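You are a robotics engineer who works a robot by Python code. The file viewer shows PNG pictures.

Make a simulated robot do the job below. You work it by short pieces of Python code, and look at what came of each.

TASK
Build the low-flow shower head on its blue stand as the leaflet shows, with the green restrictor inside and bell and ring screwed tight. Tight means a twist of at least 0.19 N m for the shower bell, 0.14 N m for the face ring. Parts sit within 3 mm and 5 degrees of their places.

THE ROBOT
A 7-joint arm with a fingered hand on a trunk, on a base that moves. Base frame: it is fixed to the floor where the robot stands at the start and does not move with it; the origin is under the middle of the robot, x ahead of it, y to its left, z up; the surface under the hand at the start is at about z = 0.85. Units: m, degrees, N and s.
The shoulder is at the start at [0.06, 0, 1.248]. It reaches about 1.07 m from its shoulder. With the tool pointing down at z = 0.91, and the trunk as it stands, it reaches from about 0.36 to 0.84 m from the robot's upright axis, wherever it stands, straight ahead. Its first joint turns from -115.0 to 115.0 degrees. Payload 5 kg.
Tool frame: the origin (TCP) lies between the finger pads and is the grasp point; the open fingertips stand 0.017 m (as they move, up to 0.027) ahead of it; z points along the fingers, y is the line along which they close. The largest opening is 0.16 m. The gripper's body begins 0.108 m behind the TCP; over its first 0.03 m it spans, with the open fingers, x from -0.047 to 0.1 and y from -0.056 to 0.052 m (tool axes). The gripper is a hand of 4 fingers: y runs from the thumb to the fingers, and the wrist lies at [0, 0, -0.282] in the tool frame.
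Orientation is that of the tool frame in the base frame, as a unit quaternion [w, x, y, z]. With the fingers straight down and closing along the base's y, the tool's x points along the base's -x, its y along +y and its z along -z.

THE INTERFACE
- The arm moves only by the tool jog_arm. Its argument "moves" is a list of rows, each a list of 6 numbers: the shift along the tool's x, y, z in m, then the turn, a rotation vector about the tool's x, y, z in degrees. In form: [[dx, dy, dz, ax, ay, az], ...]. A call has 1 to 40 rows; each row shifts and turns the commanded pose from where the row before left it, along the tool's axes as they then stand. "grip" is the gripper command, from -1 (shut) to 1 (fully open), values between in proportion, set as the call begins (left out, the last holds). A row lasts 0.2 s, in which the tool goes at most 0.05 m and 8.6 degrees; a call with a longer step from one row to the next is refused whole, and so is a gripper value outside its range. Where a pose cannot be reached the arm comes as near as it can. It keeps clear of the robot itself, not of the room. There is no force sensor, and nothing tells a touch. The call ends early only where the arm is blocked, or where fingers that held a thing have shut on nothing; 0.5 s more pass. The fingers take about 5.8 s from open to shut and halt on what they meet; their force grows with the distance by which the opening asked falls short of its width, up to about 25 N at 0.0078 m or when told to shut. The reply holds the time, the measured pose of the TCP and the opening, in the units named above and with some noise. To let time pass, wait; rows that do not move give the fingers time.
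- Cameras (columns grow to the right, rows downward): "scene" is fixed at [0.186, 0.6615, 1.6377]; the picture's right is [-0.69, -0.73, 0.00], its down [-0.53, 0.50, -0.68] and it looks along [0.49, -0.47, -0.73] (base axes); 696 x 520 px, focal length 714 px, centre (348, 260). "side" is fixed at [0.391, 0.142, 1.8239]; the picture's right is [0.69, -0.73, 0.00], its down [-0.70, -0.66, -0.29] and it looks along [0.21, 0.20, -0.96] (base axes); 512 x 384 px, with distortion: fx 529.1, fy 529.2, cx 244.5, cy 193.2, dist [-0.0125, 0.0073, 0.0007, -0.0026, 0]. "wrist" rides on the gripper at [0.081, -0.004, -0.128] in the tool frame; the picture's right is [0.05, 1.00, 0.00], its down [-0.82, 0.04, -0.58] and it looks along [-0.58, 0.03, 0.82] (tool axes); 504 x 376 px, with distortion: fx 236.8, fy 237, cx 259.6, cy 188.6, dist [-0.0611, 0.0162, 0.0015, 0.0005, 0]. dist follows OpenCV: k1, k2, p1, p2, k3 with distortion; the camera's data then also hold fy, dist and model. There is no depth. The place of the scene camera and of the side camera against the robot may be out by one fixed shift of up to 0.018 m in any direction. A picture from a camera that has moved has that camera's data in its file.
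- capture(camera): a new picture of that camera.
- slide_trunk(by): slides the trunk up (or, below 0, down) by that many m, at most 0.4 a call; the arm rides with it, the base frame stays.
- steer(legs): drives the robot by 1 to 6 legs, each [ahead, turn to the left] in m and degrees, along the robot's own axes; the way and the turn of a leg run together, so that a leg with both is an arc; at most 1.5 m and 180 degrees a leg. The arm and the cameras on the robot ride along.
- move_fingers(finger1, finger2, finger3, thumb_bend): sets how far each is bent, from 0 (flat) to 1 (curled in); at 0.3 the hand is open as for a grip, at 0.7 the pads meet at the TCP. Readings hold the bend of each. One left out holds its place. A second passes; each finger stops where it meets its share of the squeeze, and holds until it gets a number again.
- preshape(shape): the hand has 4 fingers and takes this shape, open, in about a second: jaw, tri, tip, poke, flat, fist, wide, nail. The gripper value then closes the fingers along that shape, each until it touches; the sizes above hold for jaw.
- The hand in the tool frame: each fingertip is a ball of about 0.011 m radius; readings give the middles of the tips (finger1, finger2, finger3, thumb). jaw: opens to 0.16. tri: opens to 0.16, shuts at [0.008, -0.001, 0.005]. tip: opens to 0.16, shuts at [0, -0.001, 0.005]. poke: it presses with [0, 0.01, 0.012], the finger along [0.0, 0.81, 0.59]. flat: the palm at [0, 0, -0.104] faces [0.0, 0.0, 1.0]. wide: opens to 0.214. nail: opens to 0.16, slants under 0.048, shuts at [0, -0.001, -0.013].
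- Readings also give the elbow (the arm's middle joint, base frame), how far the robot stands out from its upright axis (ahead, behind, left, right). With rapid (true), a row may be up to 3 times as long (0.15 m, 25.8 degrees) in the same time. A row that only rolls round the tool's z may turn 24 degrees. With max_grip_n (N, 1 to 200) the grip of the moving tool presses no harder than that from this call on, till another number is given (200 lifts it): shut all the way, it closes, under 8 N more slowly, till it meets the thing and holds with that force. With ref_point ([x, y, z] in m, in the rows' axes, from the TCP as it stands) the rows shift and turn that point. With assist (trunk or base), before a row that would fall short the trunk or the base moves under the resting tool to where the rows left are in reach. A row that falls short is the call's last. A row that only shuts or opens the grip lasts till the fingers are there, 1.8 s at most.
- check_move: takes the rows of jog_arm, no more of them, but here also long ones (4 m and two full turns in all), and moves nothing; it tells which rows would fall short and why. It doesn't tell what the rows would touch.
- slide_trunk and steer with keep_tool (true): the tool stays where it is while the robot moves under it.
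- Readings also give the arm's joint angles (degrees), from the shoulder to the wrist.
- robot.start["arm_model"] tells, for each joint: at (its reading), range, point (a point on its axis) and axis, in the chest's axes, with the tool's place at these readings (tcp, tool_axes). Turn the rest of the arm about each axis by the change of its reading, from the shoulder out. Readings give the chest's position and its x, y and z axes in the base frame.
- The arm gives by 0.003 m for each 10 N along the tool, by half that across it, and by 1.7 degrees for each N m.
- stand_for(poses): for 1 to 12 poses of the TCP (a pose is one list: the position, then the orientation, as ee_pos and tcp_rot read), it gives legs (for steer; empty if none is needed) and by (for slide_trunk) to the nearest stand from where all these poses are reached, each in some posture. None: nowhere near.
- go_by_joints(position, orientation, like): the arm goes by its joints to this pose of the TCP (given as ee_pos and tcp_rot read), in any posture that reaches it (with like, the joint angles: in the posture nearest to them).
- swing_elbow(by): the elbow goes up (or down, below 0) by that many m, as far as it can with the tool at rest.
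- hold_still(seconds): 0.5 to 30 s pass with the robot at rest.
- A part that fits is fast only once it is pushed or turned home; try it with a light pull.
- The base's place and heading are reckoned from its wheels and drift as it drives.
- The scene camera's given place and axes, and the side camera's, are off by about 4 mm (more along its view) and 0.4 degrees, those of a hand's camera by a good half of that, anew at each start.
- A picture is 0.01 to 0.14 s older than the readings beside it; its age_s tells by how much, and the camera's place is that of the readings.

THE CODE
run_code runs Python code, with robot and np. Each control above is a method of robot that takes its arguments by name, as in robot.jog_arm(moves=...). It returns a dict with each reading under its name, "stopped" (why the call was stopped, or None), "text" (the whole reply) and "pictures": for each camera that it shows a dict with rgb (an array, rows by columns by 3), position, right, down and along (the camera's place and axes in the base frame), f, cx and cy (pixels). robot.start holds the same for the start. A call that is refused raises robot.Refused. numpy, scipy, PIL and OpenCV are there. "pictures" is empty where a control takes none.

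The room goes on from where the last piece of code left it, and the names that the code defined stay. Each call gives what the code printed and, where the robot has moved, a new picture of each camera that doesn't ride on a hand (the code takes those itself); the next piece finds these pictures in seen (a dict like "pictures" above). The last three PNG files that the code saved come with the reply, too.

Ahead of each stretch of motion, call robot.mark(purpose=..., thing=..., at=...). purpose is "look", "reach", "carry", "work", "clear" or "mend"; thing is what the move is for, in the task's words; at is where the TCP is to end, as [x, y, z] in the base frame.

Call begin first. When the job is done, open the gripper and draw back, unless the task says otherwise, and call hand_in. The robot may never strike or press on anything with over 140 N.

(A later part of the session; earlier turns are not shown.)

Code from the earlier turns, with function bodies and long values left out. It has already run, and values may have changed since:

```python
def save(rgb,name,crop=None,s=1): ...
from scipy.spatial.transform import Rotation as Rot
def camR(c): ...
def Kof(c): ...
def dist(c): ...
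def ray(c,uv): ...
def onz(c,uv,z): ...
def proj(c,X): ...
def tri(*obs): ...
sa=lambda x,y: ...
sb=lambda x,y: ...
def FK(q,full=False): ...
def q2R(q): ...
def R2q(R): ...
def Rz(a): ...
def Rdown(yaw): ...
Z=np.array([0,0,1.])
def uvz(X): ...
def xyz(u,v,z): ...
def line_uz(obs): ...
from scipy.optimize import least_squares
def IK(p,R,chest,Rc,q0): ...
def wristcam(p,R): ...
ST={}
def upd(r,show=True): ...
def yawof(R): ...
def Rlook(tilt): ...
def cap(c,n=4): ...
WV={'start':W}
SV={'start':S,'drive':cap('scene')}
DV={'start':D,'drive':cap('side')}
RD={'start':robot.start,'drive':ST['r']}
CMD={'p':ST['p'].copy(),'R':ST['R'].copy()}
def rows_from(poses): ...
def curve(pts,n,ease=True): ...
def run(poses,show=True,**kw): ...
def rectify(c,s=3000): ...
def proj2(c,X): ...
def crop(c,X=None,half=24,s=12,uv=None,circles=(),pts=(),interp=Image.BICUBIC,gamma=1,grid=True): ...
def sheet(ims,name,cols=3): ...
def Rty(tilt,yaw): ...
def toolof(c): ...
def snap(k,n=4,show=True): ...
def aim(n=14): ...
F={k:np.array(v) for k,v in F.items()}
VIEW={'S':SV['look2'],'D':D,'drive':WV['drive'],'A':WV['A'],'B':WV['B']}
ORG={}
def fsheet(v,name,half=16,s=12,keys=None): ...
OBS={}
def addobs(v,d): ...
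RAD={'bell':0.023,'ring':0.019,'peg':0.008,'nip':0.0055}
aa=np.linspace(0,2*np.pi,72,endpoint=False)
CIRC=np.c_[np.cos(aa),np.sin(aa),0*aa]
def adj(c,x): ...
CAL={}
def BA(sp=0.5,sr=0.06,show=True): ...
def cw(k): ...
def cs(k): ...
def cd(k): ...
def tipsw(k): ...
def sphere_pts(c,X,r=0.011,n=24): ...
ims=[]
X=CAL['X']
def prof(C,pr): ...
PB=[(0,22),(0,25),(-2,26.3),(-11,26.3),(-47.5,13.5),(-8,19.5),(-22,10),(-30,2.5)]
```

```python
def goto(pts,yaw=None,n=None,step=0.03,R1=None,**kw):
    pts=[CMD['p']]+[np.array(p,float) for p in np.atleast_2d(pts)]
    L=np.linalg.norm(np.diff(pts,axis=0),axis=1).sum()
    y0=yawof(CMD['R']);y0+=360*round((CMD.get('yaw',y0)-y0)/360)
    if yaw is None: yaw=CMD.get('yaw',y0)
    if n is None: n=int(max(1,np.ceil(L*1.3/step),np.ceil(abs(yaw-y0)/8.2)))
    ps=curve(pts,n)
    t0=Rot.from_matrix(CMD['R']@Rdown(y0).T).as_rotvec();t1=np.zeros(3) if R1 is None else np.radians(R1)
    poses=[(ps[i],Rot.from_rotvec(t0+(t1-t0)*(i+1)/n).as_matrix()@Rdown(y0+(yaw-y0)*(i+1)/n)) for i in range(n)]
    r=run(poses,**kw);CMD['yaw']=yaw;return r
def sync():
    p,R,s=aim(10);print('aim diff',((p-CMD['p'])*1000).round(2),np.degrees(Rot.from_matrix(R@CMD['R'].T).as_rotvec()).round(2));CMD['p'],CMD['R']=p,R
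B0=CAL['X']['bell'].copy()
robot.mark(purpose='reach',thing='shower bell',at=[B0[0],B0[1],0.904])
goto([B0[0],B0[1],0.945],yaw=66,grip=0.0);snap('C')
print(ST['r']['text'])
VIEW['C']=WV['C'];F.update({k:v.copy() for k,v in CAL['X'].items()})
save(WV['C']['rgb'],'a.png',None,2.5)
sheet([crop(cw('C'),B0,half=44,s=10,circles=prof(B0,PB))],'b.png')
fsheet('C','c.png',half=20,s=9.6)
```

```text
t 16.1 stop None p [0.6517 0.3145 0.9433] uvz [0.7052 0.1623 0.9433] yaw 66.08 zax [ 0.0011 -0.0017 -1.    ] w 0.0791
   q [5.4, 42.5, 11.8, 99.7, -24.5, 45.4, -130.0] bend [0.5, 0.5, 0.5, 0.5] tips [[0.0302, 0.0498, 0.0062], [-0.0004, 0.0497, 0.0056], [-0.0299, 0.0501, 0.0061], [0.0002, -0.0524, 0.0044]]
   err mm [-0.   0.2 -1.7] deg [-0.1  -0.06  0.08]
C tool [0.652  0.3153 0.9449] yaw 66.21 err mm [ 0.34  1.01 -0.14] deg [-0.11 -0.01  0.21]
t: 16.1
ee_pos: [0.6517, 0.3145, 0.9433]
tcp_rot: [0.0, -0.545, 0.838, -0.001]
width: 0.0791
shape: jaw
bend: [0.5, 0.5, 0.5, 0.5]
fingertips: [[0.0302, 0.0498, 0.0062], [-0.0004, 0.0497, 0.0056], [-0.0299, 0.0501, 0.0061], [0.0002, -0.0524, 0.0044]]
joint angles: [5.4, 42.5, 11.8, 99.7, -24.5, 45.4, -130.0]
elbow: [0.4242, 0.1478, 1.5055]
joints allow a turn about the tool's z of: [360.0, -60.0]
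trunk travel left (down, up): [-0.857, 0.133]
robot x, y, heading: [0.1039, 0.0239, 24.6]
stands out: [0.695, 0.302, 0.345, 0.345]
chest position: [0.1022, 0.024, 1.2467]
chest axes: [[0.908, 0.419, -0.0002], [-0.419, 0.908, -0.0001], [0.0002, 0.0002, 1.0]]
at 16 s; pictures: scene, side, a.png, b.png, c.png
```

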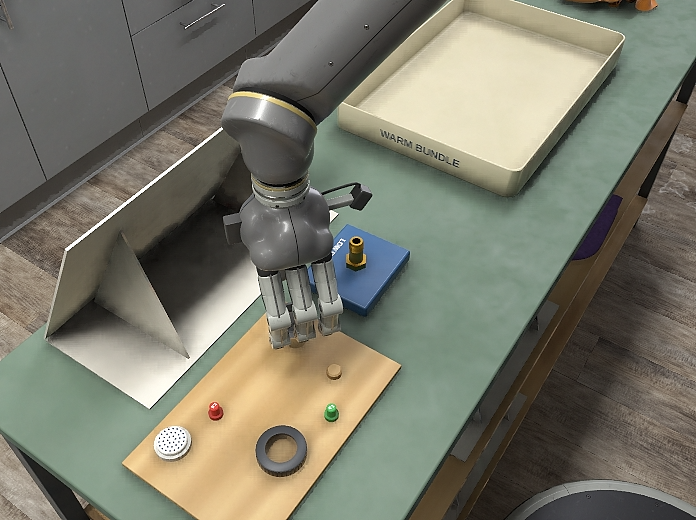

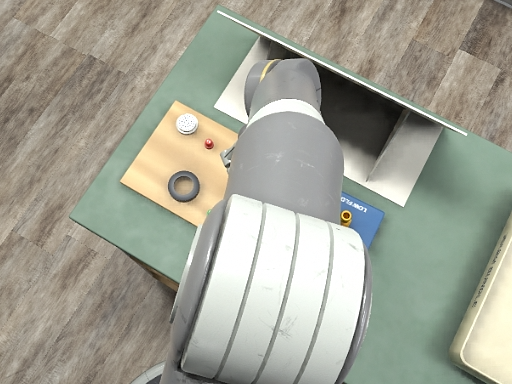

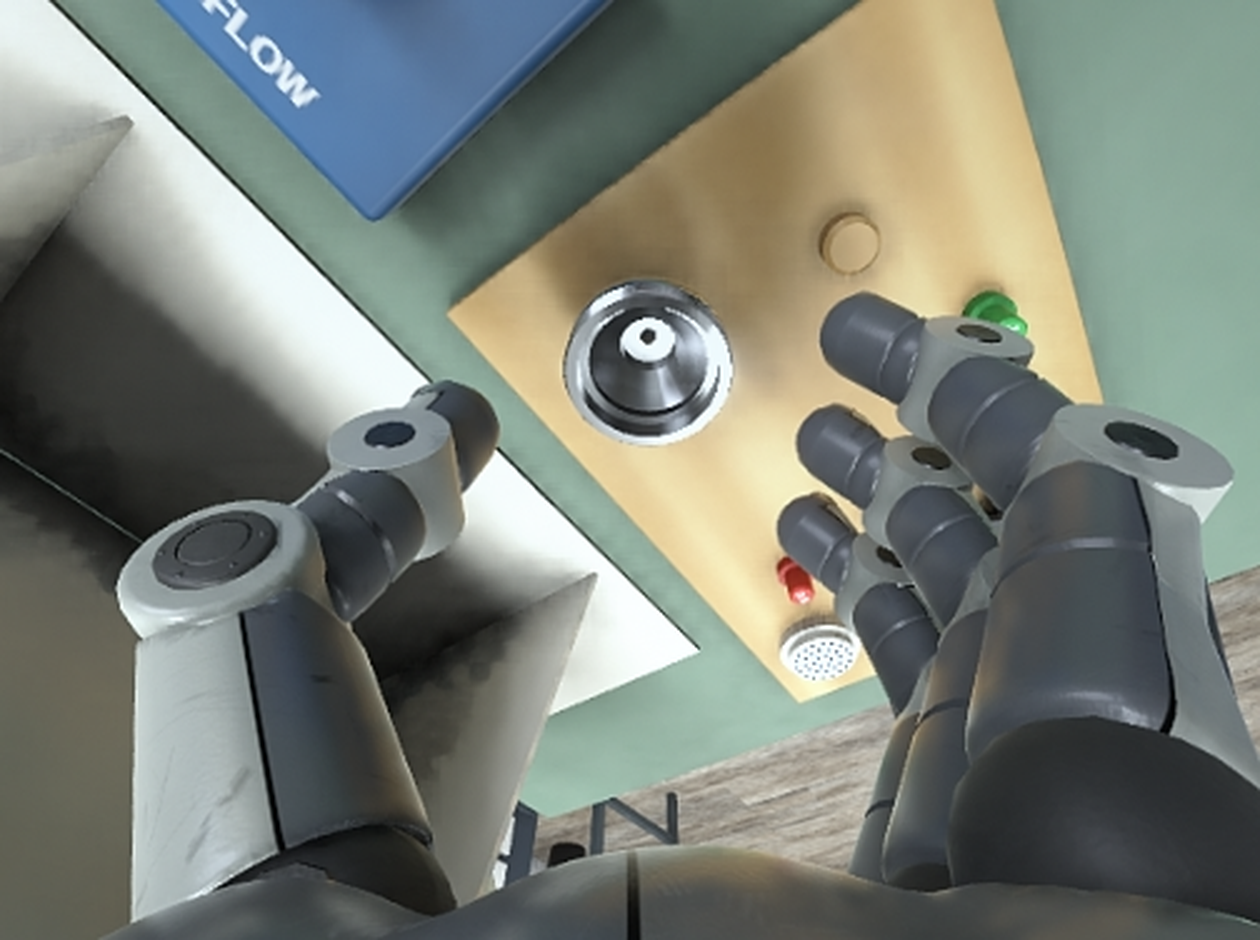

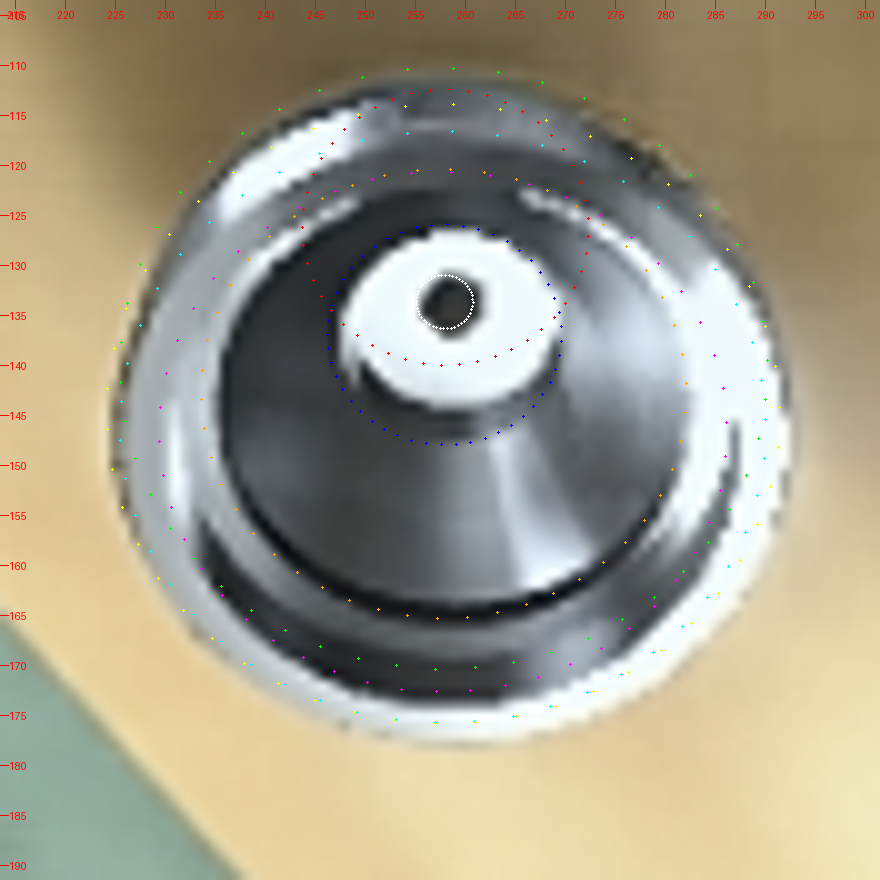

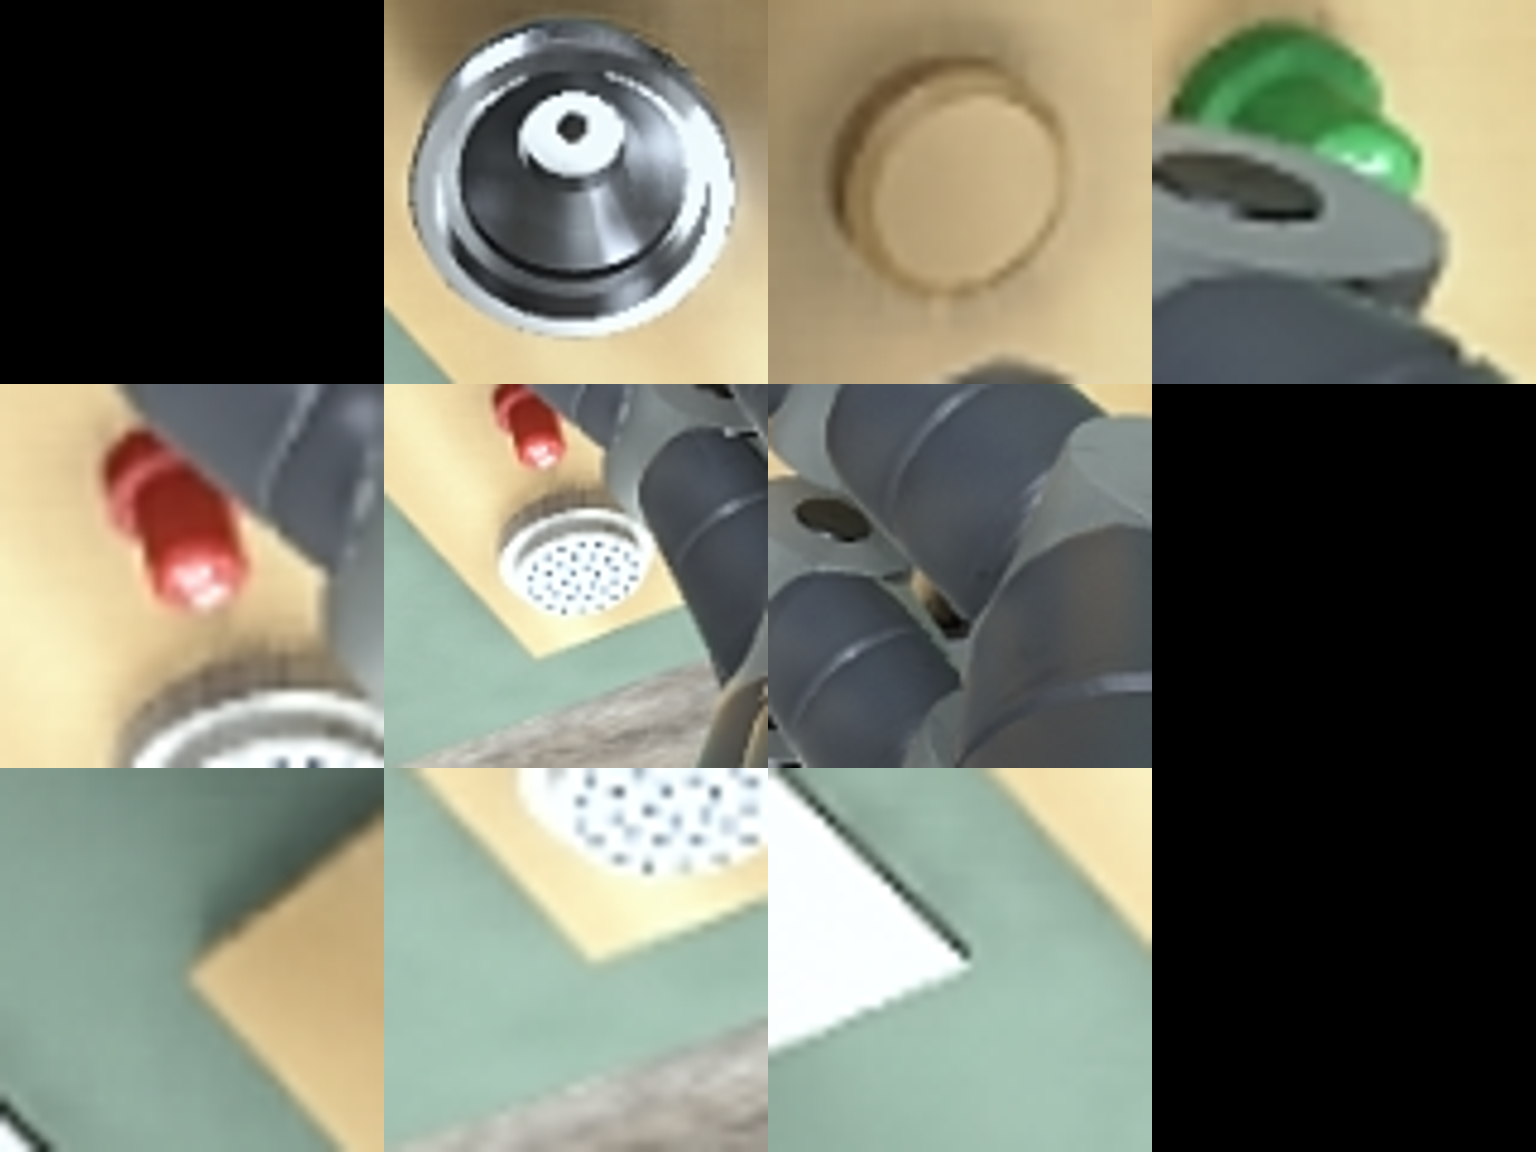

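```python
addobs('C',dict(bell=(573,195),peg=(966,188),red=(200,582),plate=(581,578),b2=(187,979),b3=(595,967),l1=(975,966)))
BA()
B0=CAL['X']['bell'].copy()
off=-Rdown(66)@np.array([0,-0.0003,0])
goto([B0[0]+off[0]-.0002,B0[1]+off[1]-.0005,B0[2]-0.0005],grip=-0.18,step=0.015);snap('C2')
def intool(k,X):
    p,R=toolof(WV[k]);return (np.array(X)-p)@R
print(intool('C2',B0)*1000)
PB=[(0,22),(0,25),(-1.5,26),(-9,26),(-47.5,13.5),(-7,19.3),(-23,9.7),(-30,2.7)]
sheet([crop(cw('C2'),B0,half=90,s=6,circles=prof(B0,PB))],'b.png')
```

```text
rms px 0.19826761897737305 cost 47.15201421717489
S [ 3.03 -0.78 12.15 -0.   -0.03 -0.49] 
D [ 6.07 -1.91  1.27 -0.26 -0.15 -0.13] 
W [ 0.47  0.03 -0.58  0.09  0.24 -0.14] [0.68 1.46 2.07 0.09 0.11 0.17]
drive [ 0.34 -0.11  0.18  0.03  0.04 -0.03]
A [ 0.07  0.19 -0.17  0.    0.06 -0.07]
B [-0.14  0.13 -0.29  0.02 -0.   -0.02]
C [-0.22 -0.2   0.26 -0.05 -0.11  0.31]
nip [0.6863 0.1704 0.921 ] [0.63 0.58 2.68]
bell [0.6514 0.3143 0.9068] [0.43 0.43 2.67]
peg [0.5764 0.3123 0.8676] [0.51 0.51 2.69]
green [0.5327 0.3566 0.8799] [0.63 0.65 2.68]
red [0.6298 0.4586 0.8799] [0.72 0.69 2.68]
plate [0.6303 0.5198 0.8732] [0.9  0.89 2.71]
ring [0.5356 0.4326 0.8729] [0.76 0.75 2.73]
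b1 [0.5269 0.2393 0.859 ] [0.61 0.64 2.72]
b2 [0.7215 0.2848 0.8591] [0.5  0.47 2.72]
b3 [0.6528 0.5765 0.8591] [1.08 1.06 2.73]
l1 [0.6956 0.5131 0.8535] [0.92 0.88 2.78]
l2 [0.7958 0.1035 0.8535] [0.92 0.83 2.78]
t 17.3 stop None p [0.6509 0.3148 0.9049] uvz [0.7045 0.1628 0.9049] yaw 65.92 zax [ 0.  0. -1.] w 0.0645
   q [3.9, 46.6, 9.8, 99.1, -23.0, 41.0, -128.7] bend [0.54, 0.54, 0.54, 0.54] tips [[0.0306, 0.0428, 0.0066], [0.0002, 0.0426, 0.0058], [-0.0305, 0.0422, 0.0053], [-0.0004, -0.0454, 0.0042]]
   err mm [-0.1  0.9 -1.4] deg [ 0.    0.   -0.08]
C2 tool [0.6508 0.3144 0.9055] yaw 66.01 err mm [-0.19  0.47 -0.79] deg [-0.04 -0.04  0.01]
[-0.1864 -0.6468 -1.2908]
at 17 s; pictures: scene, side, b.png
```

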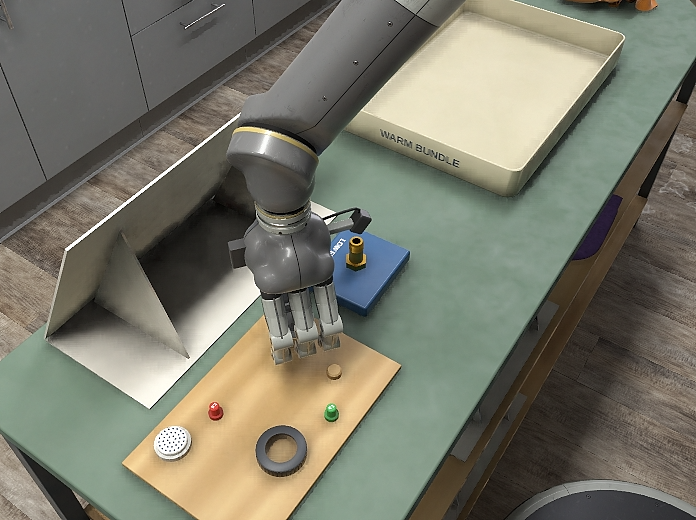

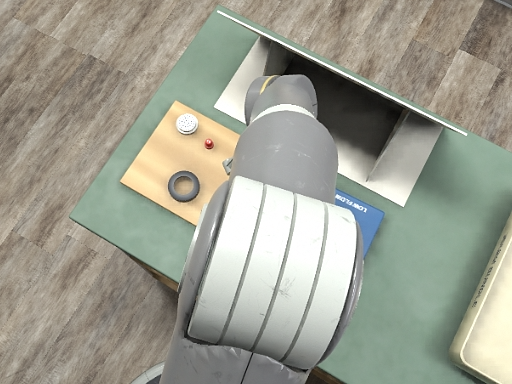

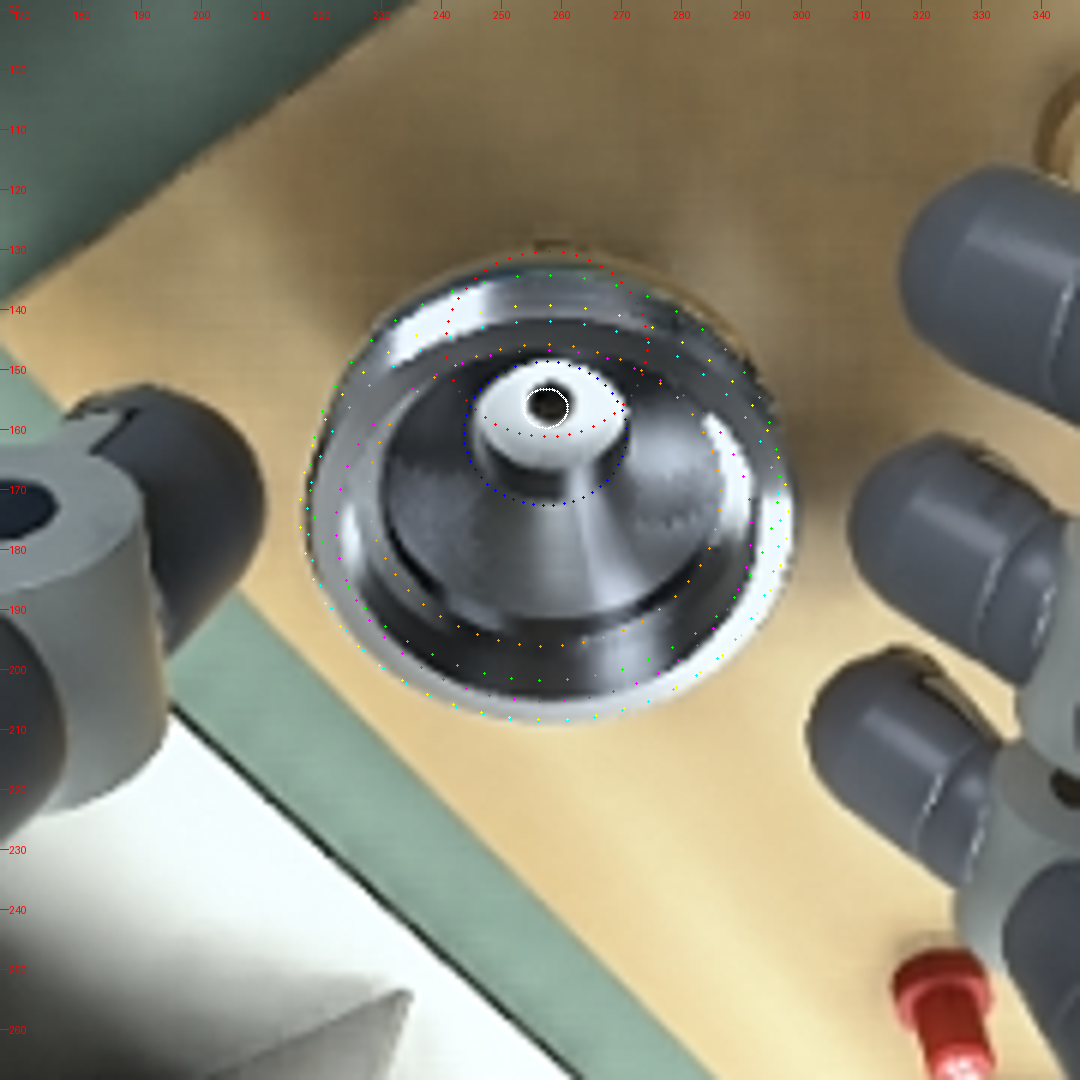

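```python
def grip(g,n=1,**kw): return run([(CMD['p'],CMD['R'])]*n,grip=g,**kw)
grip(-1,max_grip_n=12);snap('g1')
print(ST['r']['text'])
sheet([crop(cw('g1'),B0,half=90,s=6,circles=prof(B0,PB),pts=np.vstack([sphere_pts(cw('g1'),t) for t in tipsw('g1')]))],'b.png')
```

```text
t 20.4 stop None p [0.6511 0.3149 0.9053] uvz [0.7047 0.1628 0.9053] yaw 65.92 zax [ 0.0011 -0.0017 -1.    ] w 0.0349
   q [3.9, 46.5, 9.8, 99.1, -23.0, 41.0, -128.7] bend [0.66, 0.58, 0.7, 0.58] tips [[0.0302, 0.019, 0.0065], [0.0014, 0.0343, 0.0056], [-0.03, 0.0103, 0.0057], [0.0007, -0.0368, 0.0049]]
   err mm [ 0.1  1.  -1. ] deg [-0.1  -0.06 -0.08]
g1 tool [0.6511 0.3144 0.9058] yaw 66.01 err mm [ 0.08  0.49 -0.47] deg [-0.03 -0.07  0.01]
t: 20.4
ee_pos: [0.6511, 0.3149, 0.9053]
tcp_rot: [0.0, -0.544, 0.839, -0.001]
width: 0.0349
shape: jaw
bend: [0.66, 0.58, 0.7, 0.58]
fingertips: [[0.0302, 0.019, 0.0065], [0.0014, 0.0343, 0.0056], [-0.03, 0.0103, 0.0057], [0.0007, -0.0368, 0.0049]]
joint angles: [3.9, 46.5, 9.8, 99.1, -23.0, 41.0, -128.7]
elbow: [0.4403, 0.1612, 1.4869]
joints allow a turn about the tool's z of: [360.0, -60.0]
trunk travel left (down, up): [-0.857, 0.133]
robot x, y, heading: [0.1039, 0.0239, 24.6]
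stands out: [0.691, 0.302, 0.345, 0.345]
chest position: [0.1021, 0.024, 1.2463]
chest axes: [[0.908, 0.419, -0.0001], [-0.419, 0.908, -0.0001], [0.0001, 0.0001, 1.0]]
at 20 s; pictures: scene, side, b.png
```

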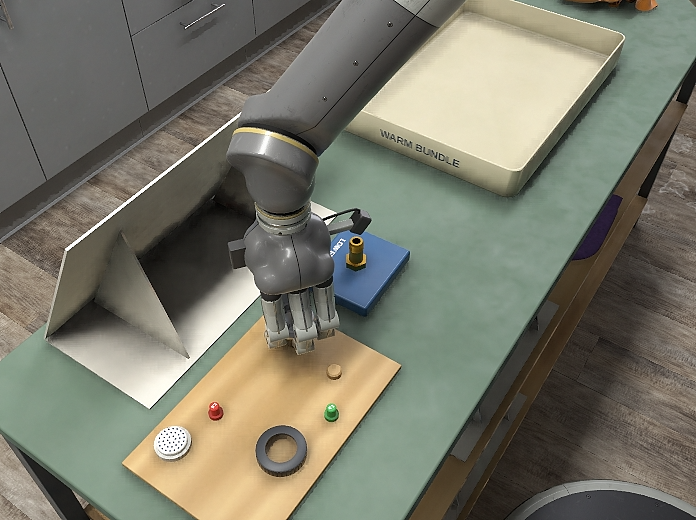

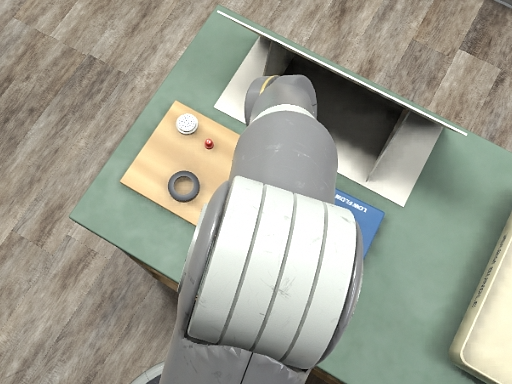

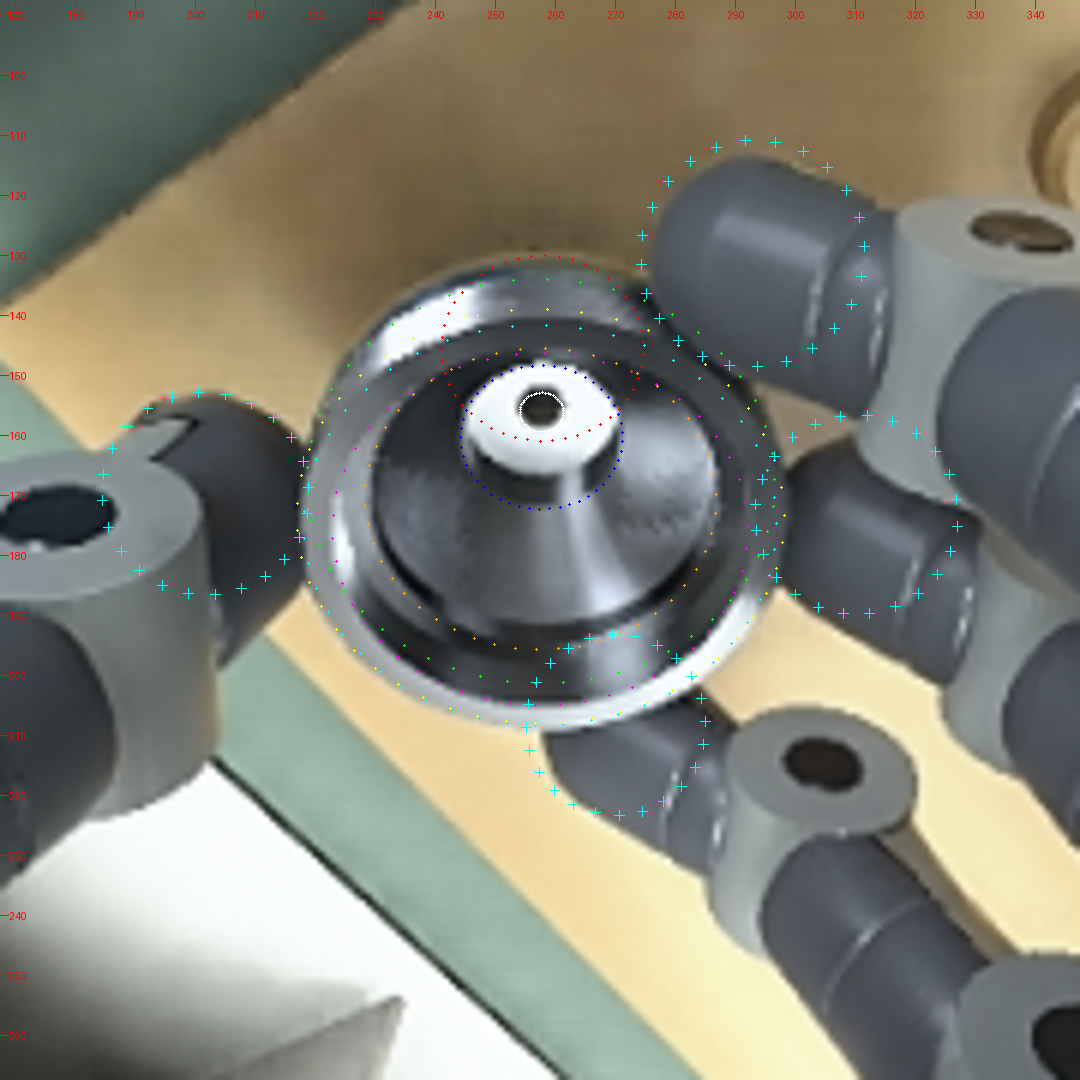

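```python
N0=CAL['X']['nip'].copy()
BT=intool('g1',B0)
def fromtool(k,x):
    p,R=toolof(WV[k]);return p+R@np.array(x)
robot.mark(purpose='carry',thing='shower bell',at=[N0[0],N0[1],0.963])
goto(CMD['p']+Z*0.025,n=4);snap('g2')
b=fromtool('g2',BT)
sheet([crop(cw('g2'),b,half=90,s=6,circles=prof(b,PB))],'b.png')
sheet([crop(cs('g2'),b,half=50,s=8,circles=prof(b,PB))],'a.png')
```

```text
t 21.5 stop None p [0.6505 0.3143 0.9307] uvz [0.704  0.1624 0.9307] yaw 65.92 zax [ 0.0011 -0.0017 -1.    ] w 0.0338
   q [4.5, 43.7, 10.5, 99.8, -23.3, 43.6, -129.8] bend [0.66, 0.59, 0.7, 0.58] tips [[0.0301, 0.0184, 0.0067], [0.0014, 0.0343, 0.0056], [-0.0298, 0.0101, 0.0062], [-0.0004, -0.0356, 0.0039]]
   err mm [-0.5  0.4 -0.6] deg [-0.1  -0.06 -0.08]
g2 tool [0.6506 0.3145 0.9316] yaw 65.93 err mm [-0.38  0.57  0.34] deg [-0.11 -0.09 -0.07]
at 21 s; pictures: scene, side, b.png, a.png
```

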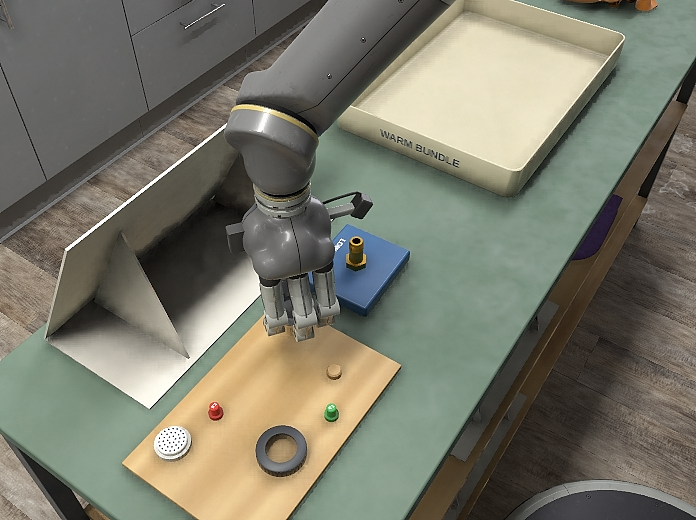

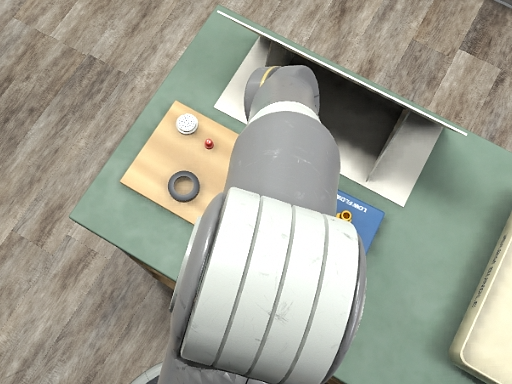

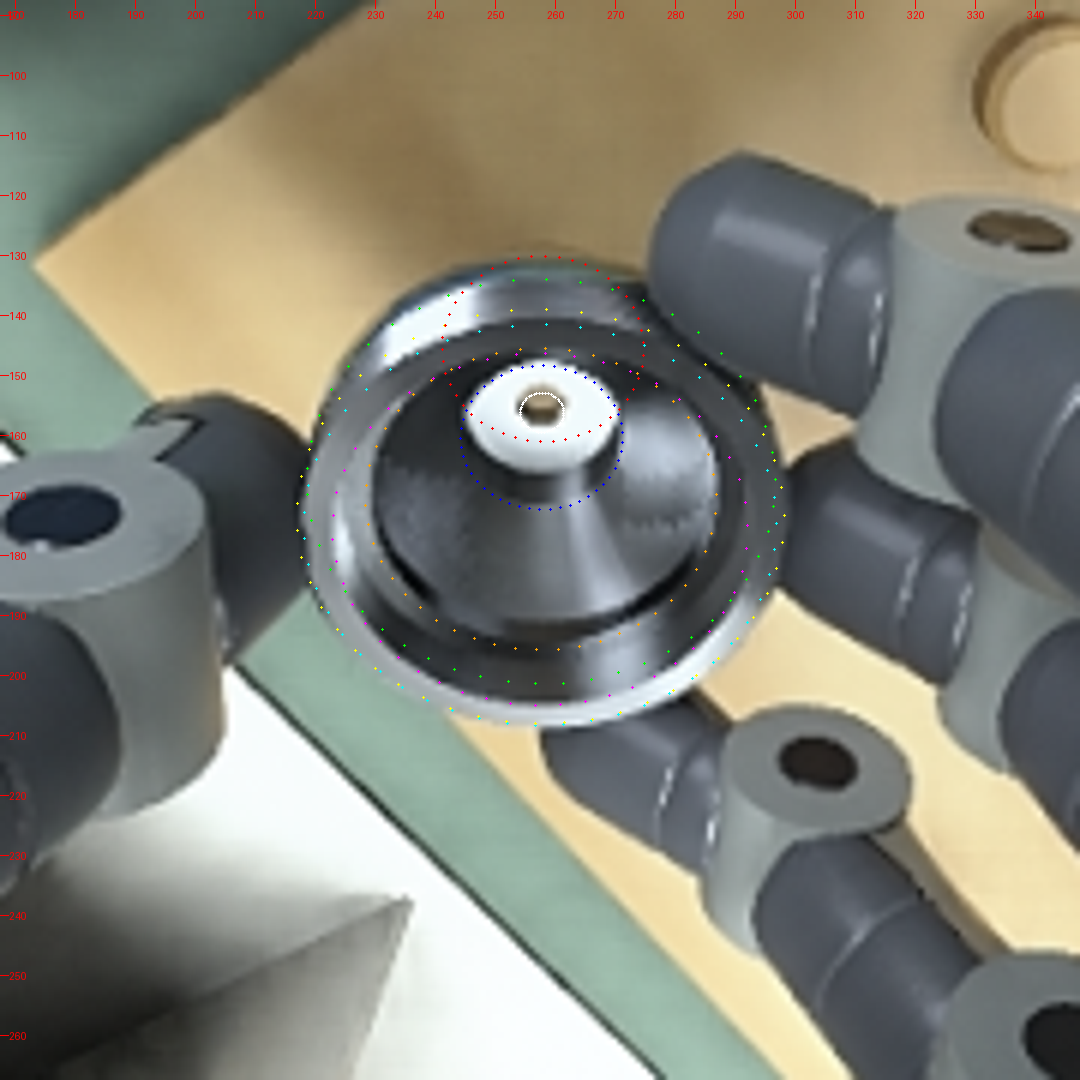

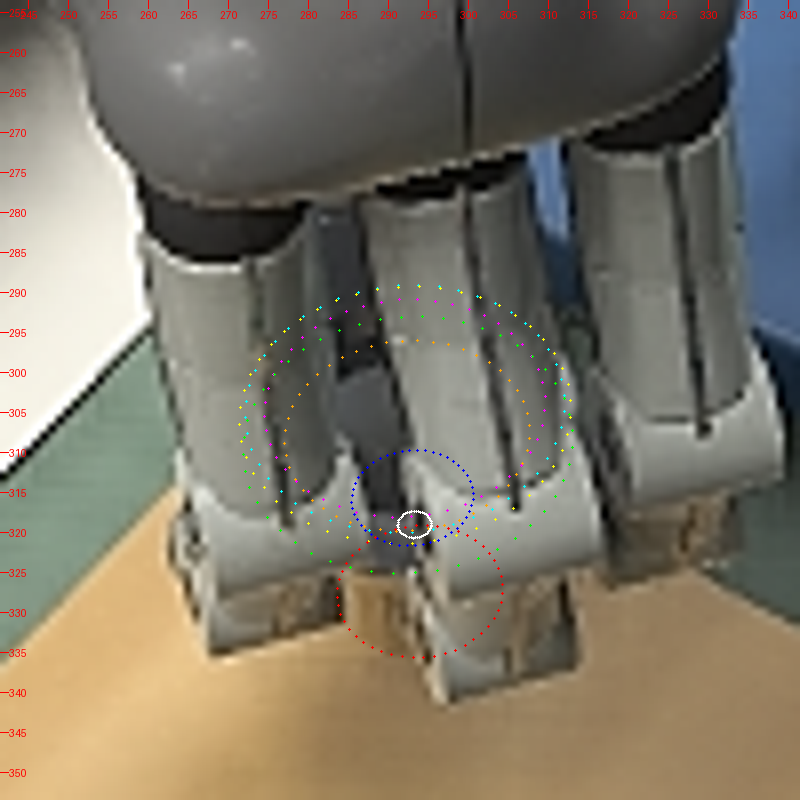

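```python
d=(B0-N0)*[1,1,0];d/=np.linalg.norm(d)
zt=N0[2]+0.0462
goto([np.r_[(B0-d*0.02)[:2],0.965],np.r_[(B0-d*0.07)[:2],zt+.017],np.r_[(N0+d*0.018)[:2],zt+.017]]);snap('n1')
b=fromtool('n1',BT)
PN=[(0,5.5),(0,9),(-1.5,10.2),(-14,10.2)]
sheet([crop(cw('n1'),b/2+N0/2,half=70,s=8,circles=prof(b,PB)+prof(N0,PN))],'b.png')
sheet([crop(cs('n1'),N0,half=40,s=10,circles=prof(b,PB)+prof(N0,PN))],'a.png')
save(WV['n1']['rgb'],'c.png',None,2)
```

```text
t 23.3 stop None p [0.683  0.1893 0.9846] uvz [0.708  0.0333 0.9846] yaw 65.92 zax [ 0.0017  0.0011 -1.    ] w 0.0336
   q [19.3, 36.3, 12.1, 103.6, -23.3, 48.0, -145.0] bend [0.66, 0.59, 0.7, 0.58] tips [[0.0301, 0.0184, 0.0067], [-0.0007, 0.0331, 0.0061], [-0.03, 0.0108, 0.0071], [-0.0004, -0.0356, 0.0039]]
   err mm [1.  1.4 0.4] deg [ 0.06 -0.1  -0.08]
n1 tool [0.6825 0.1889 0.9859] yaw 65.97 err mm [0.48 1.01 1.76] deg [ 0.08 -0.06 -0.03]
at 23 s; pictures: scene, side, b.png, a.png, c.png
```

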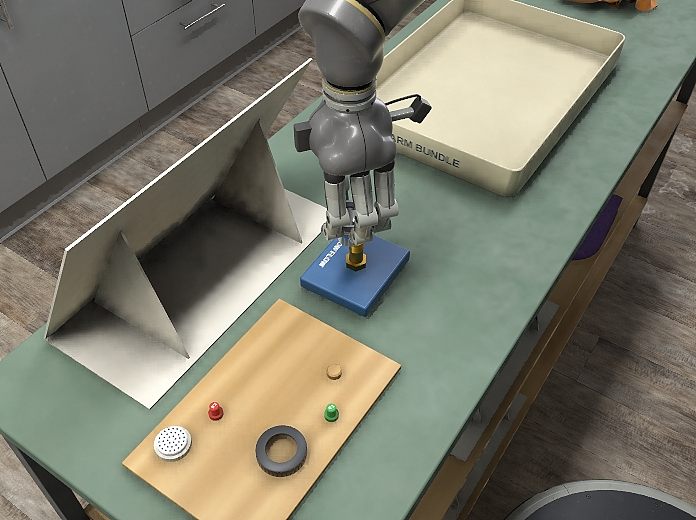

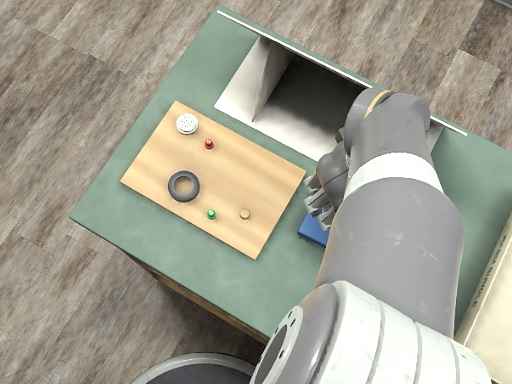

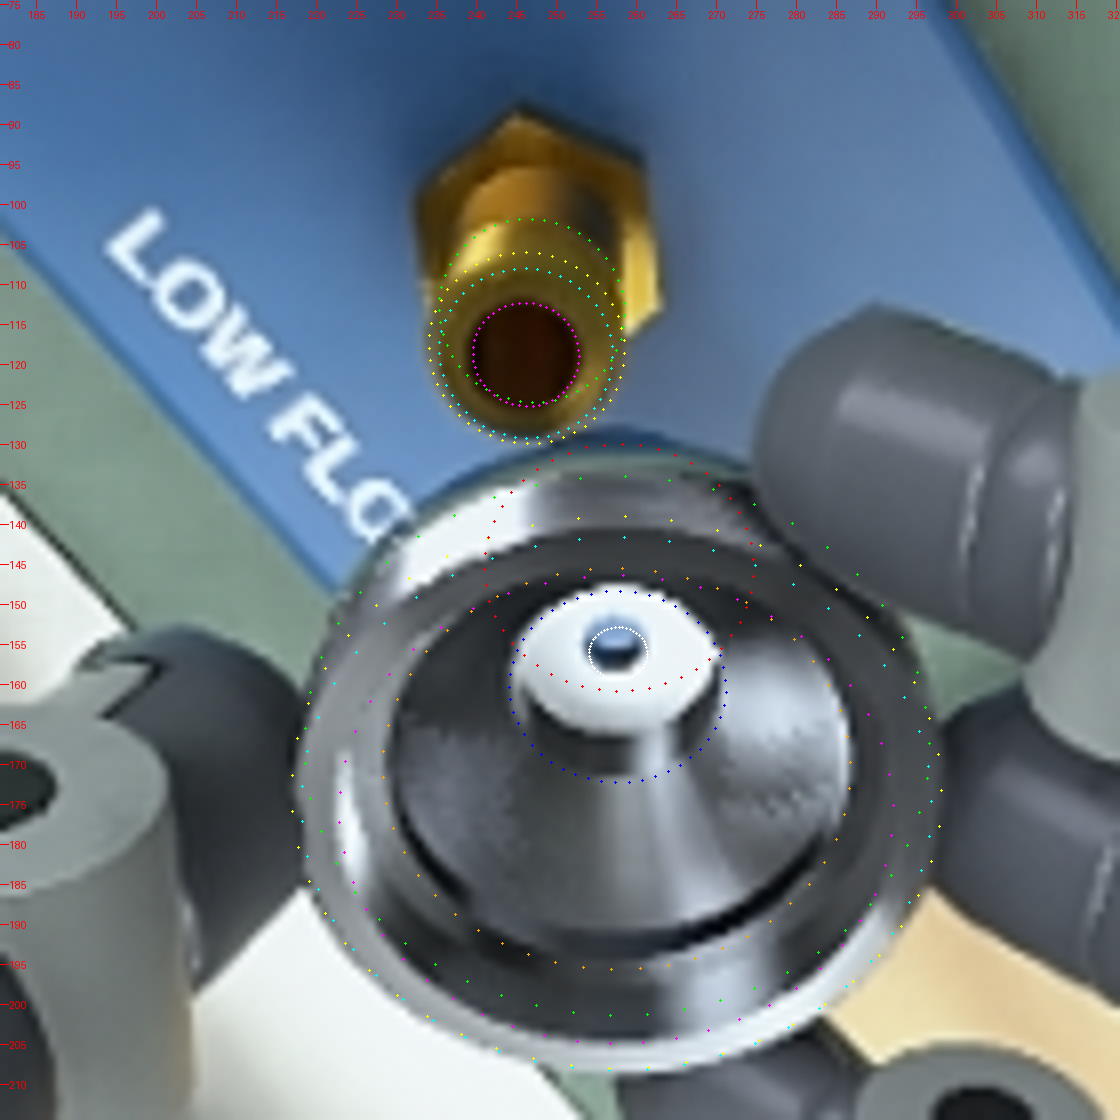

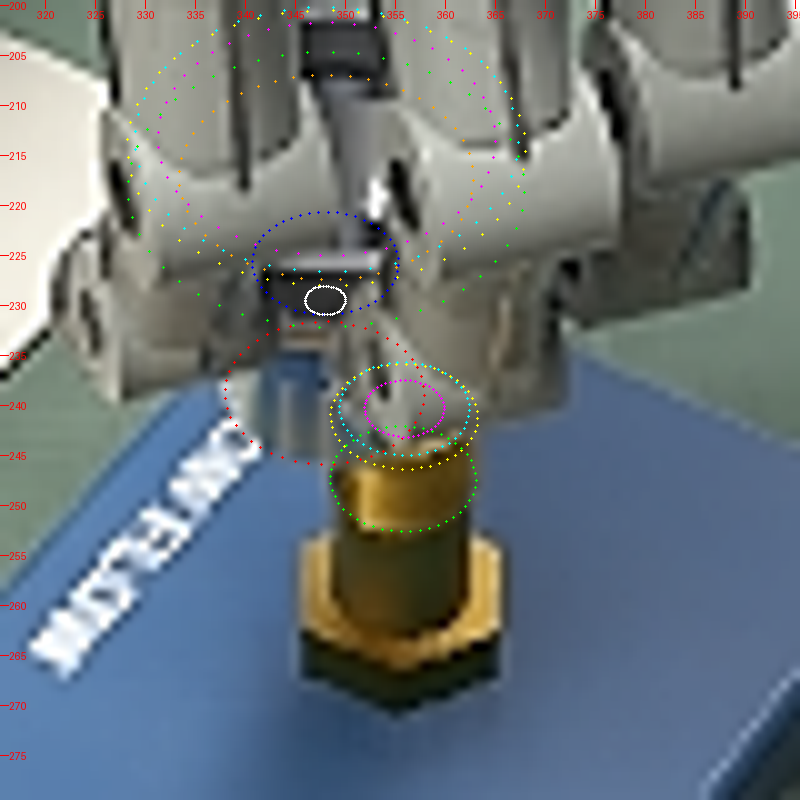

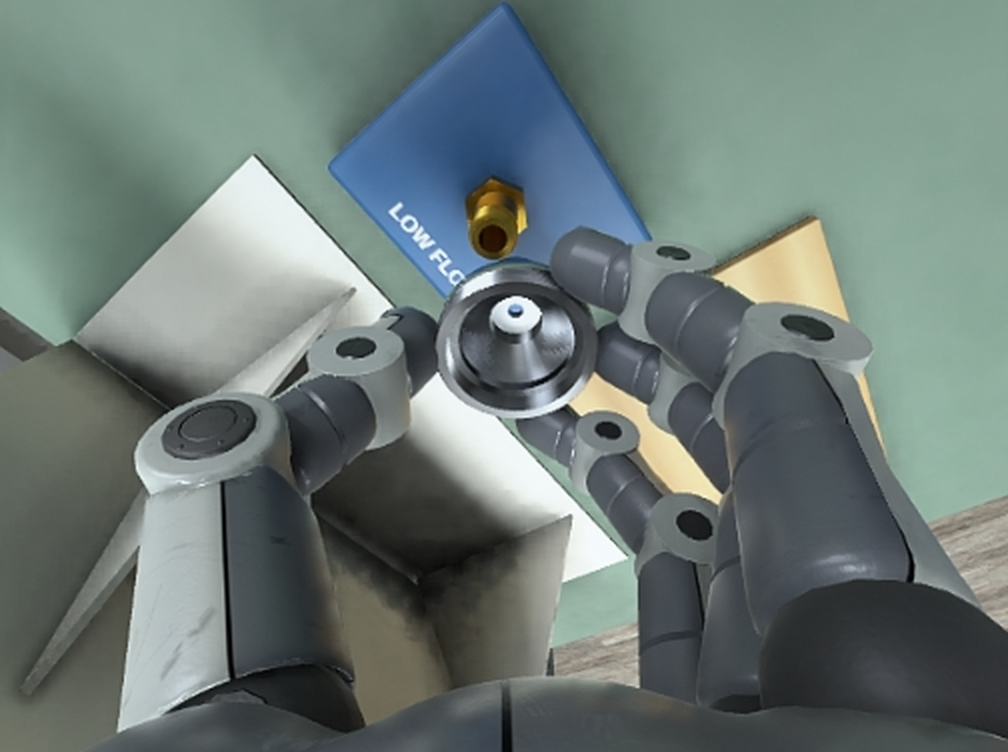

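```python
from scipy.ndimage import map_coordinates, gaussian_filter
def edges(c,pts3,nrm3,w=2.5):
    q=proj2(c,pts3);n=proj2(c,pts3+nrm3*1e-4)-q
    tg=proj2(c,pts3+np.cross(Z,nrm3)*1e-4)-q;tg/=np.linalg.norm(tg,axis=1)[:,None]
    n=n-tg*(n*tg).sum(1)[:,None];n/=np.linalg.norm(n,axis=1)[:,None]
    s=np.arange(-w,w+.01,.1);im=c['rgb'].astype(float);prof_=0
    for o in(-1,0,1):
        pp=q[:,None]+s[None,:,None]*n[:,None]+o*tg[:,None]*.7
        prof_=prof_+np.stack([map_coordinates(im[...,ch],[pp[...,1],pp[...,0]],order=3) for ch in range(3)],-1)/3
    g=np.linalg.norm(np.gradient(prof_,axis=1),axis=2)*10;i=g.argmax(1)
    ok=(i>0)&(i<len(s)-1)&(g.max(1)>18)
    return q+s[i][:,None]*n,n,ok
def fitrev(k,x0,arcs,free=(0,1,2),w=2.5,cam=None):
    # x0: centre in tool frame (m); arcs: (dz,r,a0,a1) angles about tool z from tool +x
    c=cam or cw(k);p,R=toolof(WV[k]);x=np.r_[np.array(x0)*1e3,0,0][:5] if len(x0)==3 else np.array(x0,float)
    L=[];Nn=[]
    for dz,r,a0,a1 in arcs:
        a=np.radians(np.linspace(a0,a1,max(6,int(np.radians(a1-a0)*r/1.2))));u=np.c_[np.cos(a),np.sin(a),0*a];L+=list(u*r+[0,0,-dz]);Nn+=list(u)
    L=np.array(L);Nn=np.array(Nn);free=list(free)
    def P3(x): return p+((Rot.from_rotvec(np.radians([x[3],x[4],0])).apply(L)+x[:3])*1e-3)@R.T
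    for ww in(w,1.5,1.2):
        e,n,ok=edges(c,P3(x),Nn@R.T,ww)
        def f(y):
            xx=x.copy();xx[free]=y;return ((proj2(c,P3(xx))-e)*n).sum(1)[ok]
        s=least_squares(f,x[free],loss='soft_l1',f_scale=.3);x[free]=s.x
    return x.round(2),round(float(np.median(abs(s.fun))),2),int(ok.sum())
AB=[(0,25.2,100,260),(0,22,110,250),(0,25.2,-60,0),(-30,2.7,0,350)]
for k in ['C2','g1','g2','n1']: print(k,fitrev(k,BT,AB),fitrev(k,BT,AB,free=(1,2)))
print('leaf top',[uvz(tri((cs('start'),a),(cd('start'),b))[0]) for a,b in [((66,249),sb(375,38)),((312,59),sb(1174,434))]])
o,d=ray(cs('n1'),(432,107));p,R=toolof(WV['n1']);o=(o-p)@R;d=d@R;print('cam corner',[o+d*(y-o[1])/d[1] for y in(-.015,0,.012)])
VIEW['n1']=WV['n1'];OBS['n1','nip']=np.array([245.8,118.8])
def over(C,held,yaw): return np.array(C)-Rdown(yaw)@np.array(held)
BT=np.array([0.0001,-0.0007,-0.0013])
tg=over(N0+Z*0.0477,BT,66)
goto([tg+[-.0003,-.0003,0.012],tg+[-.0003,-.0007,0.001]],step=0.008);snap('n2')
print(fitrev('n2',BT,AB),'neck-nip',(fromtool('n2',BT+[0,0,.0477])-N0)*1000)
b=fromtool('n2',BT)
sheet([crop(cw('n2'),b/2+N0/2,half=60,s=7,circles=prof(b,PB)+prof(N0,PN)),crop(cs('n2'),N0,half=35,s=12,circles=prof(b,PB)+prof(N0,PN))],'a.png')
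```

```text
C2 (array([ 0.47,  0.1 , -2.14,  0.  ,  0.  ]), 0.2, 133) (array([-0.06,  0.06, -1.5 ,  0.  ,  0.  ]), 0.19, 132)
g1 (array([ 1.37, -0.34, -3.09,  0.  ,  0.  ]), 0.2, 133) (array([-0.06, -0.4 , -1.43,  0.  ,  0.  ]), 0.27, 121)
g2 (array([ 1.13, -0.12, -2.52,  0.  ,  0.  ]), 0.2, 123) (array([-0.06, -0.22, -1.07,  0.  ,  0.  ]), 0.21, 118)
n1 (array([ 1.23, -0.43, -2.68,  0.  ,  0.  ]), 0.21, 134) (array([-0.06, -0.61, -1.07,  0.  ,  0.  ]), 0.25, 124)
leaf top [array([0.8332, 0.3464, 1.1157]), array([ 0.8406, -0.0747,  1.1138])]
cam corner [array([ 0.1119, -0.015 , -0.132 ]), array([ 0.1042,  0.    , -0.1437]), array([ 0.098 ,  0.012 , -0.1531])]
t 24.7 stop None p [0.6863 0.1709 0.9683] uvz [0.7071 0.0146 0.9683] yaw 65.92 zax [ 0.  0. -1.] w 0.0336
   q [20.9, 37.9, 11.8, 103.7, -23.4, 46.0, -145.8] bend [0.66, 0.59, 0.7, 0.58] tips [[0.0301, 0.0184, 0.0067], [-0.0007, 0.0331, 0.0061], [-0.03, 0.0108, 0.0071], [-0.0004, -0.0356, 0.0039]]
   err mm [ 0.9  0.8 -0.1] deg [ 0.    0.   -0.08]
n2 tool [0.6849 0.172  0.9687] yaw 65.94 err mm [-0.46  1.89  0.38] deg [-0.03  0.05 -0.06]
(array([ 1.04, -0.32, -2.38,  0.  ,  0.  ]), 0.2, 131) neck-nip [-0.8019  1.1714  1.3762]
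at 25 s; pictures: scene, side, a.png
```

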